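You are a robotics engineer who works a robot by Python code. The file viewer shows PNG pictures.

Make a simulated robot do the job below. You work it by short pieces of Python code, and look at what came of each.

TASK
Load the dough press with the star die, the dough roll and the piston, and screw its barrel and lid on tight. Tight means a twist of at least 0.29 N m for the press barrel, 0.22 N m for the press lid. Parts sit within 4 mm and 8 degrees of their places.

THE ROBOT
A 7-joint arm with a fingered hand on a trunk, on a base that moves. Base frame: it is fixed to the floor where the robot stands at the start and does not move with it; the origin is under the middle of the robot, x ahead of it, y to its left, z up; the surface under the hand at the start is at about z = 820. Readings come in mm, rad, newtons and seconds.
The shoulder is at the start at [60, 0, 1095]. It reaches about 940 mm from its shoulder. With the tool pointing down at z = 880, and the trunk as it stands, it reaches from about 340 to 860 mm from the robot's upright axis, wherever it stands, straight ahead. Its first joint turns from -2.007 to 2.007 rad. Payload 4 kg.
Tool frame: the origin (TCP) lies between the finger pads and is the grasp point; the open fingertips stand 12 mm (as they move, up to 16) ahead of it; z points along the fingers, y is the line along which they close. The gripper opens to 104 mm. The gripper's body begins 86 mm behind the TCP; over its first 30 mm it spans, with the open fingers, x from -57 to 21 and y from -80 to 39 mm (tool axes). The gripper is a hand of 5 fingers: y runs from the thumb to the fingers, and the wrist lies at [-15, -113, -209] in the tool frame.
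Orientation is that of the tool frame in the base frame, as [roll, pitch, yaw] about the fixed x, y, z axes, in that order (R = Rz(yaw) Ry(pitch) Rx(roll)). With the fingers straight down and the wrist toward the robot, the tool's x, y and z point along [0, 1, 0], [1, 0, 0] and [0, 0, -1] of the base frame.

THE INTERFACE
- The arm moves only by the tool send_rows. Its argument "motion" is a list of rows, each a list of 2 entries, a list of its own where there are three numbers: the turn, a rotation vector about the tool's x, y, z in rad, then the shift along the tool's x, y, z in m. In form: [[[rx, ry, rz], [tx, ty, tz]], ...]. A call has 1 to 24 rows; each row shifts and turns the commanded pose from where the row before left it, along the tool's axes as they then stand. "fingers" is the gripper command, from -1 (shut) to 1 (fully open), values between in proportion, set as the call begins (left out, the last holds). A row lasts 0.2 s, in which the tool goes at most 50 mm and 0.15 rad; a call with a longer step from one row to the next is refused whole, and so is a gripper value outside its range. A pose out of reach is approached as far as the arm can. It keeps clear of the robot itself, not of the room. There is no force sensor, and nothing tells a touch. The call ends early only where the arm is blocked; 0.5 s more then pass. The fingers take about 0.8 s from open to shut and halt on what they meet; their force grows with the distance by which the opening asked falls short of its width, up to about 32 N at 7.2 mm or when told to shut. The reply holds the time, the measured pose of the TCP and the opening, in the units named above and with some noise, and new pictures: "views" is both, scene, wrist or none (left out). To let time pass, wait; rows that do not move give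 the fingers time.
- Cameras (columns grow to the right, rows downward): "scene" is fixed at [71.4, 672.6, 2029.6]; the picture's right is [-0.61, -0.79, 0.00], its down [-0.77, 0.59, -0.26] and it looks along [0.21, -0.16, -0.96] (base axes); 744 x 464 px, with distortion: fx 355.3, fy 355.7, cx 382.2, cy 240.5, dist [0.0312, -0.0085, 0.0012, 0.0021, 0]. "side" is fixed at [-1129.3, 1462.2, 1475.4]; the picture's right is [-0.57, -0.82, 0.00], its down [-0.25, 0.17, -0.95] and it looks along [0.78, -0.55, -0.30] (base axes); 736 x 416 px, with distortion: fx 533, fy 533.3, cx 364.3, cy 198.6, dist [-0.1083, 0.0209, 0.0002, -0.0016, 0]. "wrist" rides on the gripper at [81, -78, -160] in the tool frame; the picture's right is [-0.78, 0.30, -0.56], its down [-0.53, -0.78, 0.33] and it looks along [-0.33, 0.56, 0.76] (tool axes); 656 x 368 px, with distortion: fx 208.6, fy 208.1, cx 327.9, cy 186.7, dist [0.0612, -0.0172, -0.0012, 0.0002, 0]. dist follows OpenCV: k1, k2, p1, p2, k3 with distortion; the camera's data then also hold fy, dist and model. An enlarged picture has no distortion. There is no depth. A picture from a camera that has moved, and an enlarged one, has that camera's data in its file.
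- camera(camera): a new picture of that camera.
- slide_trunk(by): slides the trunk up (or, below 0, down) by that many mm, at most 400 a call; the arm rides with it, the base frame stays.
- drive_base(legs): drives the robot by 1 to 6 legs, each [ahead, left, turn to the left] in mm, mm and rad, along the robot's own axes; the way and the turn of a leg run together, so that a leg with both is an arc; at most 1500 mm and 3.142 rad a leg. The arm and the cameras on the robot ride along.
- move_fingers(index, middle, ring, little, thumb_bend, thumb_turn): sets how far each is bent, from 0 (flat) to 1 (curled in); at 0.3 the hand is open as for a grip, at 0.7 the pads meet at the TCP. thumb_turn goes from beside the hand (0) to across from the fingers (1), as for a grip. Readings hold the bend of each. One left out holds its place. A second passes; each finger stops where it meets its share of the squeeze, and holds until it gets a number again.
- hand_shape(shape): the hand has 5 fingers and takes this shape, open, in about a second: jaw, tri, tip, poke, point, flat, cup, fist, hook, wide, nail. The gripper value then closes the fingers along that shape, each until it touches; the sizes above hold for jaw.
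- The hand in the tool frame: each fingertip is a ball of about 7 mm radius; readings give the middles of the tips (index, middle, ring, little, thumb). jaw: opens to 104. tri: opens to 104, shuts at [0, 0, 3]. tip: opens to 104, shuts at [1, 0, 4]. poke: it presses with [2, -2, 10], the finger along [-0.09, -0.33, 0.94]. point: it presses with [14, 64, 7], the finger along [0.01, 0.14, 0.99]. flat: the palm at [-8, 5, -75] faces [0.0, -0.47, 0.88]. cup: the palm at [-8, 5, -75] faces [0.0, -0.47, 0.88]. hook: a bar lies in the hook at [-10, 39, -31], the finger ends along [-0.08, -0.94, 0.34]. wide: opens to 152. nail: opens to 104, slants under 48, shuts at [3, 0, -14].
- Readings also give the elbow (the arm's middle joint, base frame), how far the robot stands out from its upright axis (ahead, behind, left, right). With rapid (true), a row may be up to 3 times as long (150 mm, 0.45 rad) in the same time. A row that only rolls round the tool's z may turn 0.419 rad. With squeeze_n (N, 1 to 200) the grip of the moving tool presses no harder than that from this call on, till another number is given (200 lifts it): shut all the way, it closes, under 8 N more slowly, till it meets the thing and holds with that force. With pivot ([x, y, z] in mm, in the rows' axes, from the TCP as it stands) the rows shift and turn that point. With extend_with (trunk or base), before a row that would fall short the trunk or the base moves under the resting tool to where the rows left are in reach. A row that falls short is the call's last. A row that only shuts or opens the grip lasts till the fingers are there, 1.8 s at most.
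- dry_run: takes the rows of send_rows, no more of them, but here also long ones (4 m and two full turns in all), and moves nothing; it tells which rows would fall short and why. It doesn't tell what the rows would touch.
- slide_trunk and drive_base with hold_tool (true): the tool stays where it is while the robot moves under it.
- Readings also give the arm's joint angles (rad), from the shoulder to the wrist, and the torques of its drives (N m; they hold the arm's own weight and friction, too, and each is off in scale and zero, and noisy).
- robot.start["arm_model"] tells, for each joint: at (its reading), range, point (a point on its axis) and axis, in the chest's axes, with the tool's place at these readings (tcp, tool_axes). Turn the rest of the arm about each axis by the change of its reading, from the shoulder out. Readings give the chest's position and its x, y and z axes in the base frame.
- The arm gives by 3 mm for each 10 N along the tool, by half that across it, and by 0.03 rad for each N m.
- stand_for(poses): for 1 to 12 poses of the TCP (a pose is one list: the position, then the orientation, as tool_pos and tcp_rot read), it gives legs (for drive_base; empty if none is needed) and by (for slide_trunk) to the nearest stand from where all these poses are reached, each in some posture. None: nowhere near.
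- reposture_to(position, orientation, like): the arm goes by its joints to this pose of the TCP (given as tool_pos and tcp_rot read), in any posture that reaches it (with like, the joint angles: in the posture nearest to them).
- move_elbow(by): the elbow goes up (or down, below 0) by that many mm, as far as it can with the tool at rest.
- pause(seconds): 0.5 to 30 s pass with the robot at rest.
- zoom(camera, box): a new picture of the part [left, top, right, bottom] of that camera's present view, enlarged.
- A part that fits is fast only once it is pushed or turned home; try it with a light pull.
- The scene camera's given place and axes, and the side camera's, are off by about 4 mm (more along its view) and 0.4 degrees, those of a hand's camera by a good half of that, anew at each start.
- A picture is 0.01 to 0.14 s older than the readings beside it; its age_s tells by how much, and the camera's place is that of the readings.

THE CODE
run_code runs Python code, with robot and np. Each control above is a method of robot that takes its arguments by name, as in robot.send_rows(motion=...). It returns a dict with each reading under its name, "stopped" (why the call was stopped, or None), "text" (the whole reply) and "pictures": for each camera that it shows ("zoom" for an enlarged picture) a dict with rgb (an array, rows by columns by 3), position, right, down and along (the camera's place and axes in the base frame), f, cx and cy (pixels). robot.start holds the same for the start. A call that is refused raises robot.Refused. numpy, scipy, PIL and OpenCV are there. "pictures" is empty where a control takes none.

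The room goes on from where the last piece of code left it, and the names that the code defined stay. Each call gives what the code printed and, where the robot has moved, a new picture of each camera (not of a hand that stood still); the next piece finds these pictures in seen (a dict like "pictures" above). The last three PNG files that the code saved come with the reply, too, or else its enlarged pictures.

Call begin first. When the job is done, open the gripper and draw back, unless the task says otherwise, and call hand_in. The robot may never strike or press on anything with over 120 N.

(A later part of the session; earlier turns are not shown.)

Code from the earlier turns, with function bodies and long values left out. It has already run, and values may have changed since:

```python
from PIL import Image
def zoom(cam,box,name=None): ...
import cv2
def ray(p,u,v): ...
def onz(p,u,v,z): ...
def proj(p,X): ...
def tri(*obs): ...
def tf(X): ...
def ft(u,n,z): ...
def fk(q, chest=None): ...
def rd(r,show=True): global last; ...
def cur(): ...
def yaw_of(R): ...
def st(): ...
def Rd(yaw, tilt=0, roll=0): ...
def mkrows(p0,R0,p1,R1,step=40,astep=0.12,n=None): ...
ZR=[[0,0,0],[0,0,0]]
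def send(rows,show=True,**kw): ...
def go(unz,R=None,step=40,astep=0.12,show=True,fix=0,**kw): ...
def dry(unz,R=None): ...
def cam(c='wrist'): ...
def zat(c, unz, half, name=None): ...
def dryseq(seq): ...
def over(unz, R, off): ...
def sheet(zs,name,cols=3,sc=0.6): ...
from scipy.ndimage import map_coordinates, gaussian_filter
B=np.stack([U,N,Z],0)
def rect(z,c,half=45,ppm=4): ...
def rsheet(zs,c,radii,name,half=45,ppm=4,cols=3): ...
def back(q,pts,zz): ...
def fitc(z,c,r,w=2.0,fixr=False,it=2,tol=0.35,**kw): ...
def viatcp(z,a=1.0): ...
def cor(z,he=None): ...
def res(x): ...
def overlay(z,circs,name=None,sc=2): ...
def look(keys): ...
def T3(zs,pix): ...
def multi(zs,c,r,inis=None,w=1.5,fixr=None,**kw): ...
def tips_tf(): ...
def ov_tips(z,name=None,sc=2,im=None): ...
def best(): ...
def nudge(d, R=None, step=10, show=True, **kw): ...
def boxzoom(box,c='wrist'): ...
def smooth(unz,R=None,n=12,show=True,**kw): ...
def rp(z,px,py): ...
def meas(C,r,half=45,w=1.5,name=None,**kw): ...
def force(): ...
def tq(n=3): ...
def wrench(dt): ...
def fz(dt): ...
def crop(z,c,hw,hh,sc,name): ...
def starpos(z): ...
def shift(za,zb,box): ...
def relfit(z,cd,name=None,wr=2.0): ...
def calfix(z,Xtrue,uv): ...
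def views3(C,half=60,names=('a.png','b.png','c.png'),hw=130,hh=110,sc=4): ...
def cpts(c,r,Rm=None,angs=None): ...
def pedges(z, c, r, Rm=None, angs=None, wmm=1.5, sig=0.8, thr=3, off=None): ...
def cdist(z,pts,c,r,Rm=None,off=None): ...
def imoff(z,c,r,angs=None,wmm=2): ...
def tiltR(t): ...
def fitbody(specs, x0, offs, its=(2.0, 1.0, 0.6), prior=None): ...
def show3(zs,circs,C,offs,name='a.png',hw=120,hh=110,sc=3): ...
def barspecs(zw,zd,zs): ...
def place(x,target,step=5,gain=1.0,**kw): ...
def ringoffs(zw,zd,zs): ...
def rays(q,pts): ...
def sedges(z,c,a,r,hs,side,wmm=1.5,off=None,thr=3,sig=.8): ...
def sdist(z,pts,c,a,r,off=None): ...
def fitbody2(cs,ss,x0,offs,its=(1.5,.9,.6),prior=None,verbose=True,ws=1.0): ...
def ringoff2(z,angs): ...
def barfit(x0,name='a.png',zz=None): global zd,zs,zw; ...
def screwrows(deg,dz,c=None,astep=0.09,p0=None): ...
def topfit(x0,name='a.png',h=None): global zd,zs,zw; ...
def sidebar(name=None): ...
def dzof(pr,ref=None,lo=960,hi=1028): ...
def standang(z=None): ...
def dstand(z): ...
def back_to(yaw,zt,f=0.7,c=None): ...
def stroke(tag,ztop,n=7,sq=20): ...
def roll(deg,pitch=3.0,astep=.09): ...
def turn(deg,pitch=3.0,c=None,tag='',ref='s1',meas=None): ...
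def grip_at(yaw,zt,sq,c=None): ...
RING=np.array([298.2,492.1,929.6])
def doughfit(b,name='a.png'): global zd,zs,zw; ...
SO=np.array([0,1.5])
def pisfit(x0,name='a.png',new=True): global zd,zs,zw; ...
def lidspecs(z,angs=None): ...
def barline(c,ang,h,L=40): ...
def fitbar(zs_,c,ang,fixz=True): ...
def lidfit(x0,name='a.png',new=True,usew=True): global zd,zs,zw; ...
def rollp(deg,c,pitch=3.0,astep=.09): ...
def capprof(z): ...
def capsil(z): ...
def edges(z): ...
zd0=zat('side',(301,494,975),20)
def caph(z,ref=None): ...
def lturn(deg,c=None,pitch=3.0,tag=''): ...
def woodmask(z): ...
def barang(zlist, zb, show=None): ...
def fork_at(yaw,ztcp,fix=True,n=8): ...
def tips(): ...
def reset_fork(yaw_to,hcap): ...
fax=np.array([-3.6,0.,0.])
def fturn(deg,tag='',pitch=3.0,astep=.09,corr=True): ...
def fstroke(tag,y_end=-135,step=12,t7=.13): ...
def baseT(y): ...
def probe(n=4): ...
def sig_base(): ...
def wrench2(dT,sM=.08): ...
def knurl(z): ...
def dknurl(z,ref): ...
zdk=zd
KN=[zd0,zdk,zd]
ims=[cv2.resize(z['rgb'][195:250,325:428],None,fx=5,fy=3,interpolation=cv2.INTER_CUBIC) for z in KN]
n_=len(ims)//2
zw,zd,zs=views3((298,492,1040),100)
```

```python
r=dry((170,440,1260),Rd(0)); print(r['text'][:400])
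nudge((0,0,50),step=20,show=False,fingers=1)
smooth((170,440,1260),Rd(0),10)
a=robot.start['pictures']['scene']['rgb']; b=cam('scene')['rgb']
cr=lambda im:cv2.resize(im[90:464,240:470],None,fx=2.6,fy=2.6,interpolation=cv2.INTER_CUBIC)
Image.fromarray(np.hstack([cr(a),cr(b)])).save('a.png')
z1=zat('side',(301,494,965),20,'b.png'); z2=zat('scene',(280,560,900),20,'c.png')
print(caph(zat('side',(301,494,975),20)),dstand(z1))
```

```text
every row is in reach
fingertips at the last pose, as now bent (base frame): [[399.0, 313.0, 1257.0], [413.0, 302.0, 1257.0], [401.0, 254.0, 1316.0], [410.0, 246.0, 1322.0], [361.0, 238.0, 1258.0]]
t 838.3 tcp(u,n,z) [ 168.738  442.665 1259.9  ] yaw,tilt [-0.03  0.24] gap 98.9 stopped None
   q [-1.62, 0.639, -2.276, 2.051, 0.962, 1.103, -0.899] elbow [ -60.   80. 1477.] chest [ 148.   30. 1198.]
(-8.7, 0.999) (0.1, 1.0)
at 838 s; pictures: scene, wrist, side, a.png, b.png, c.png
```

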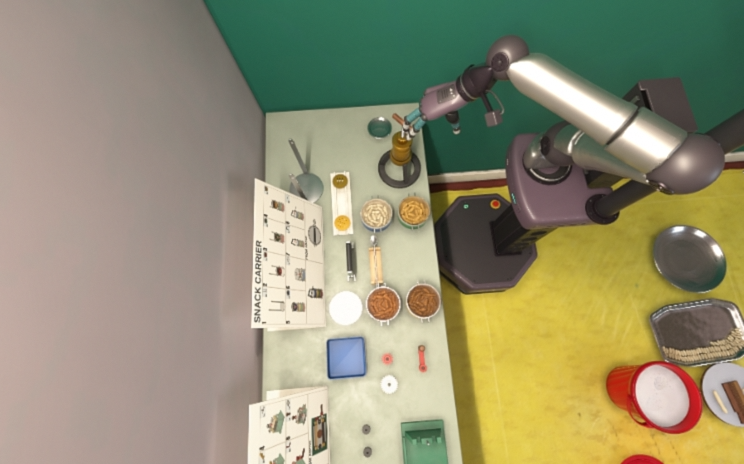

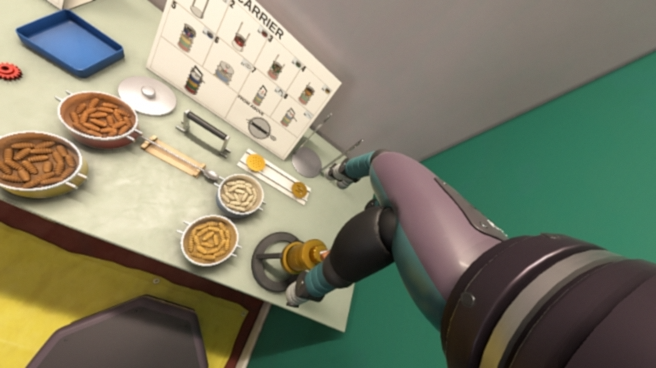

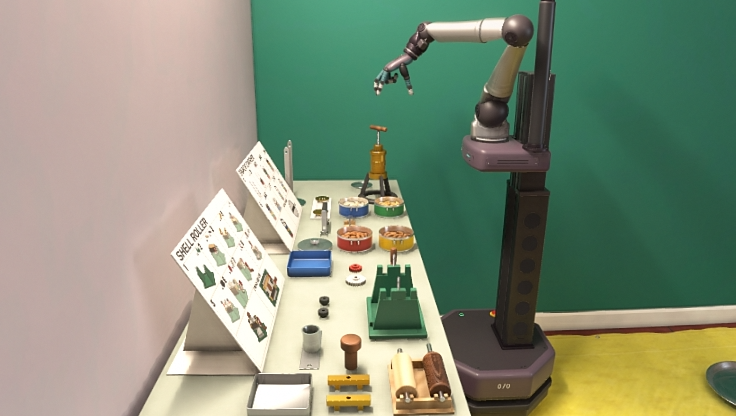

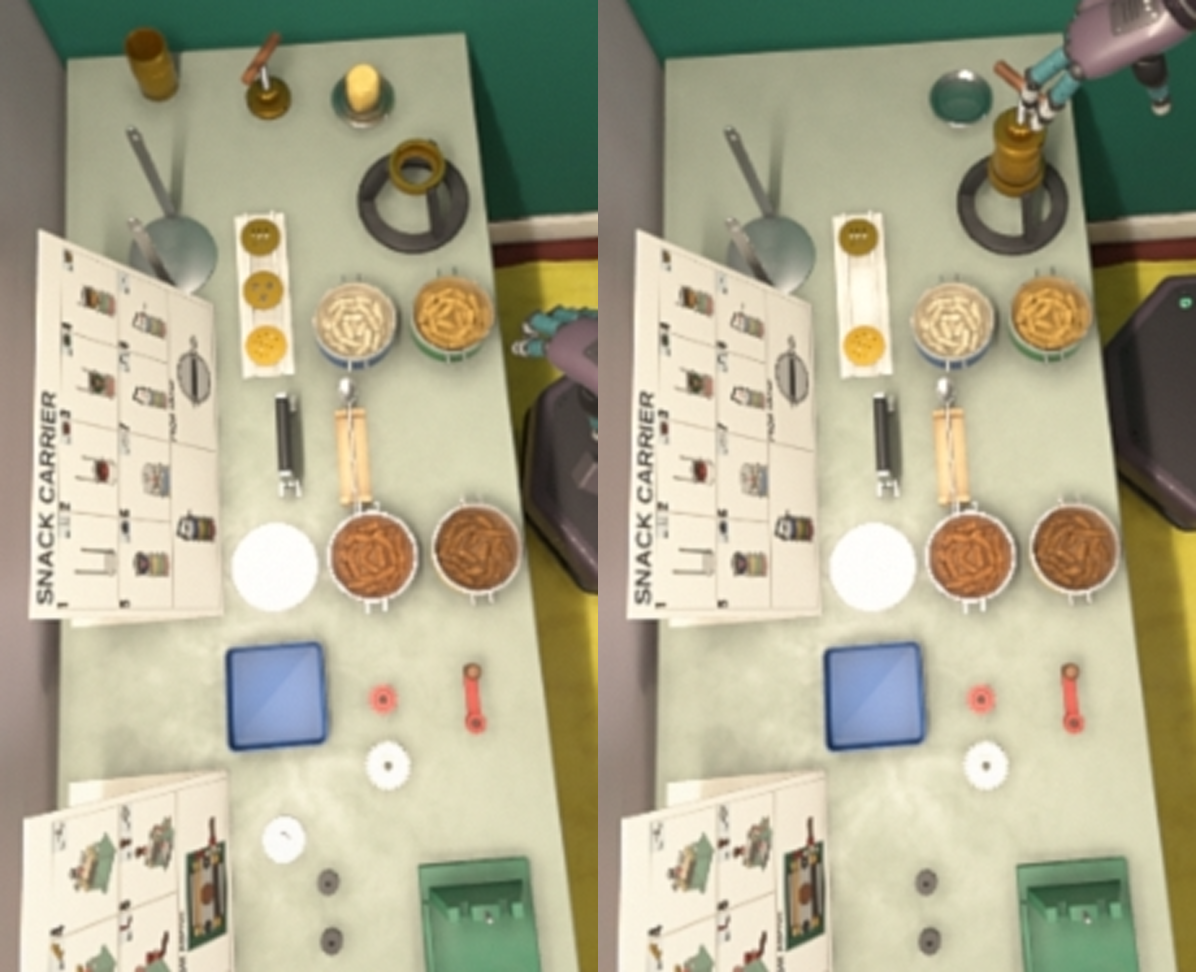

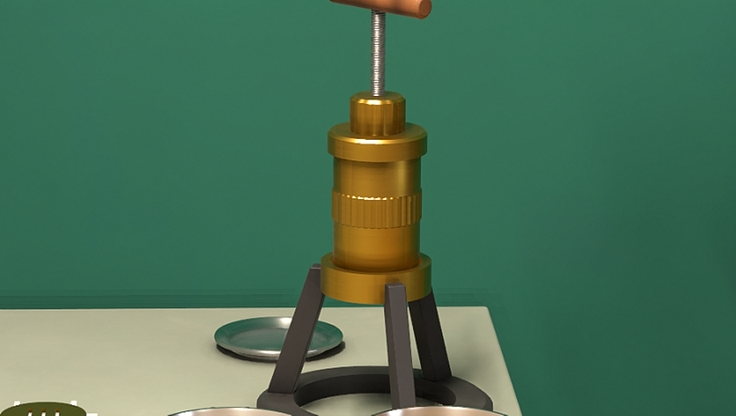

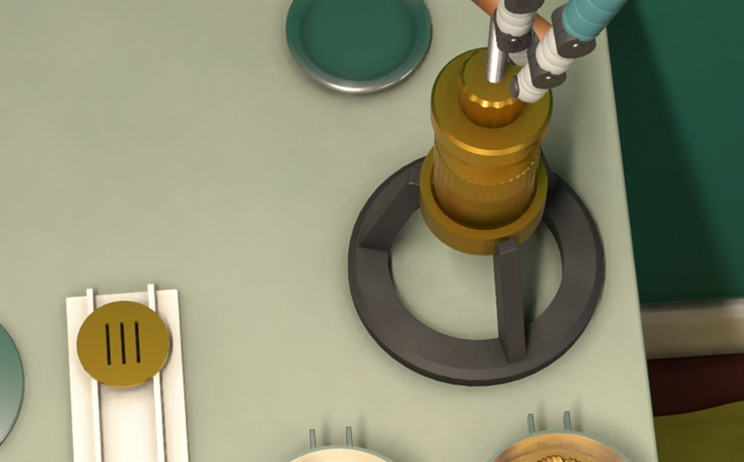

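Request:
hand_in()

```text
Handed in.
```

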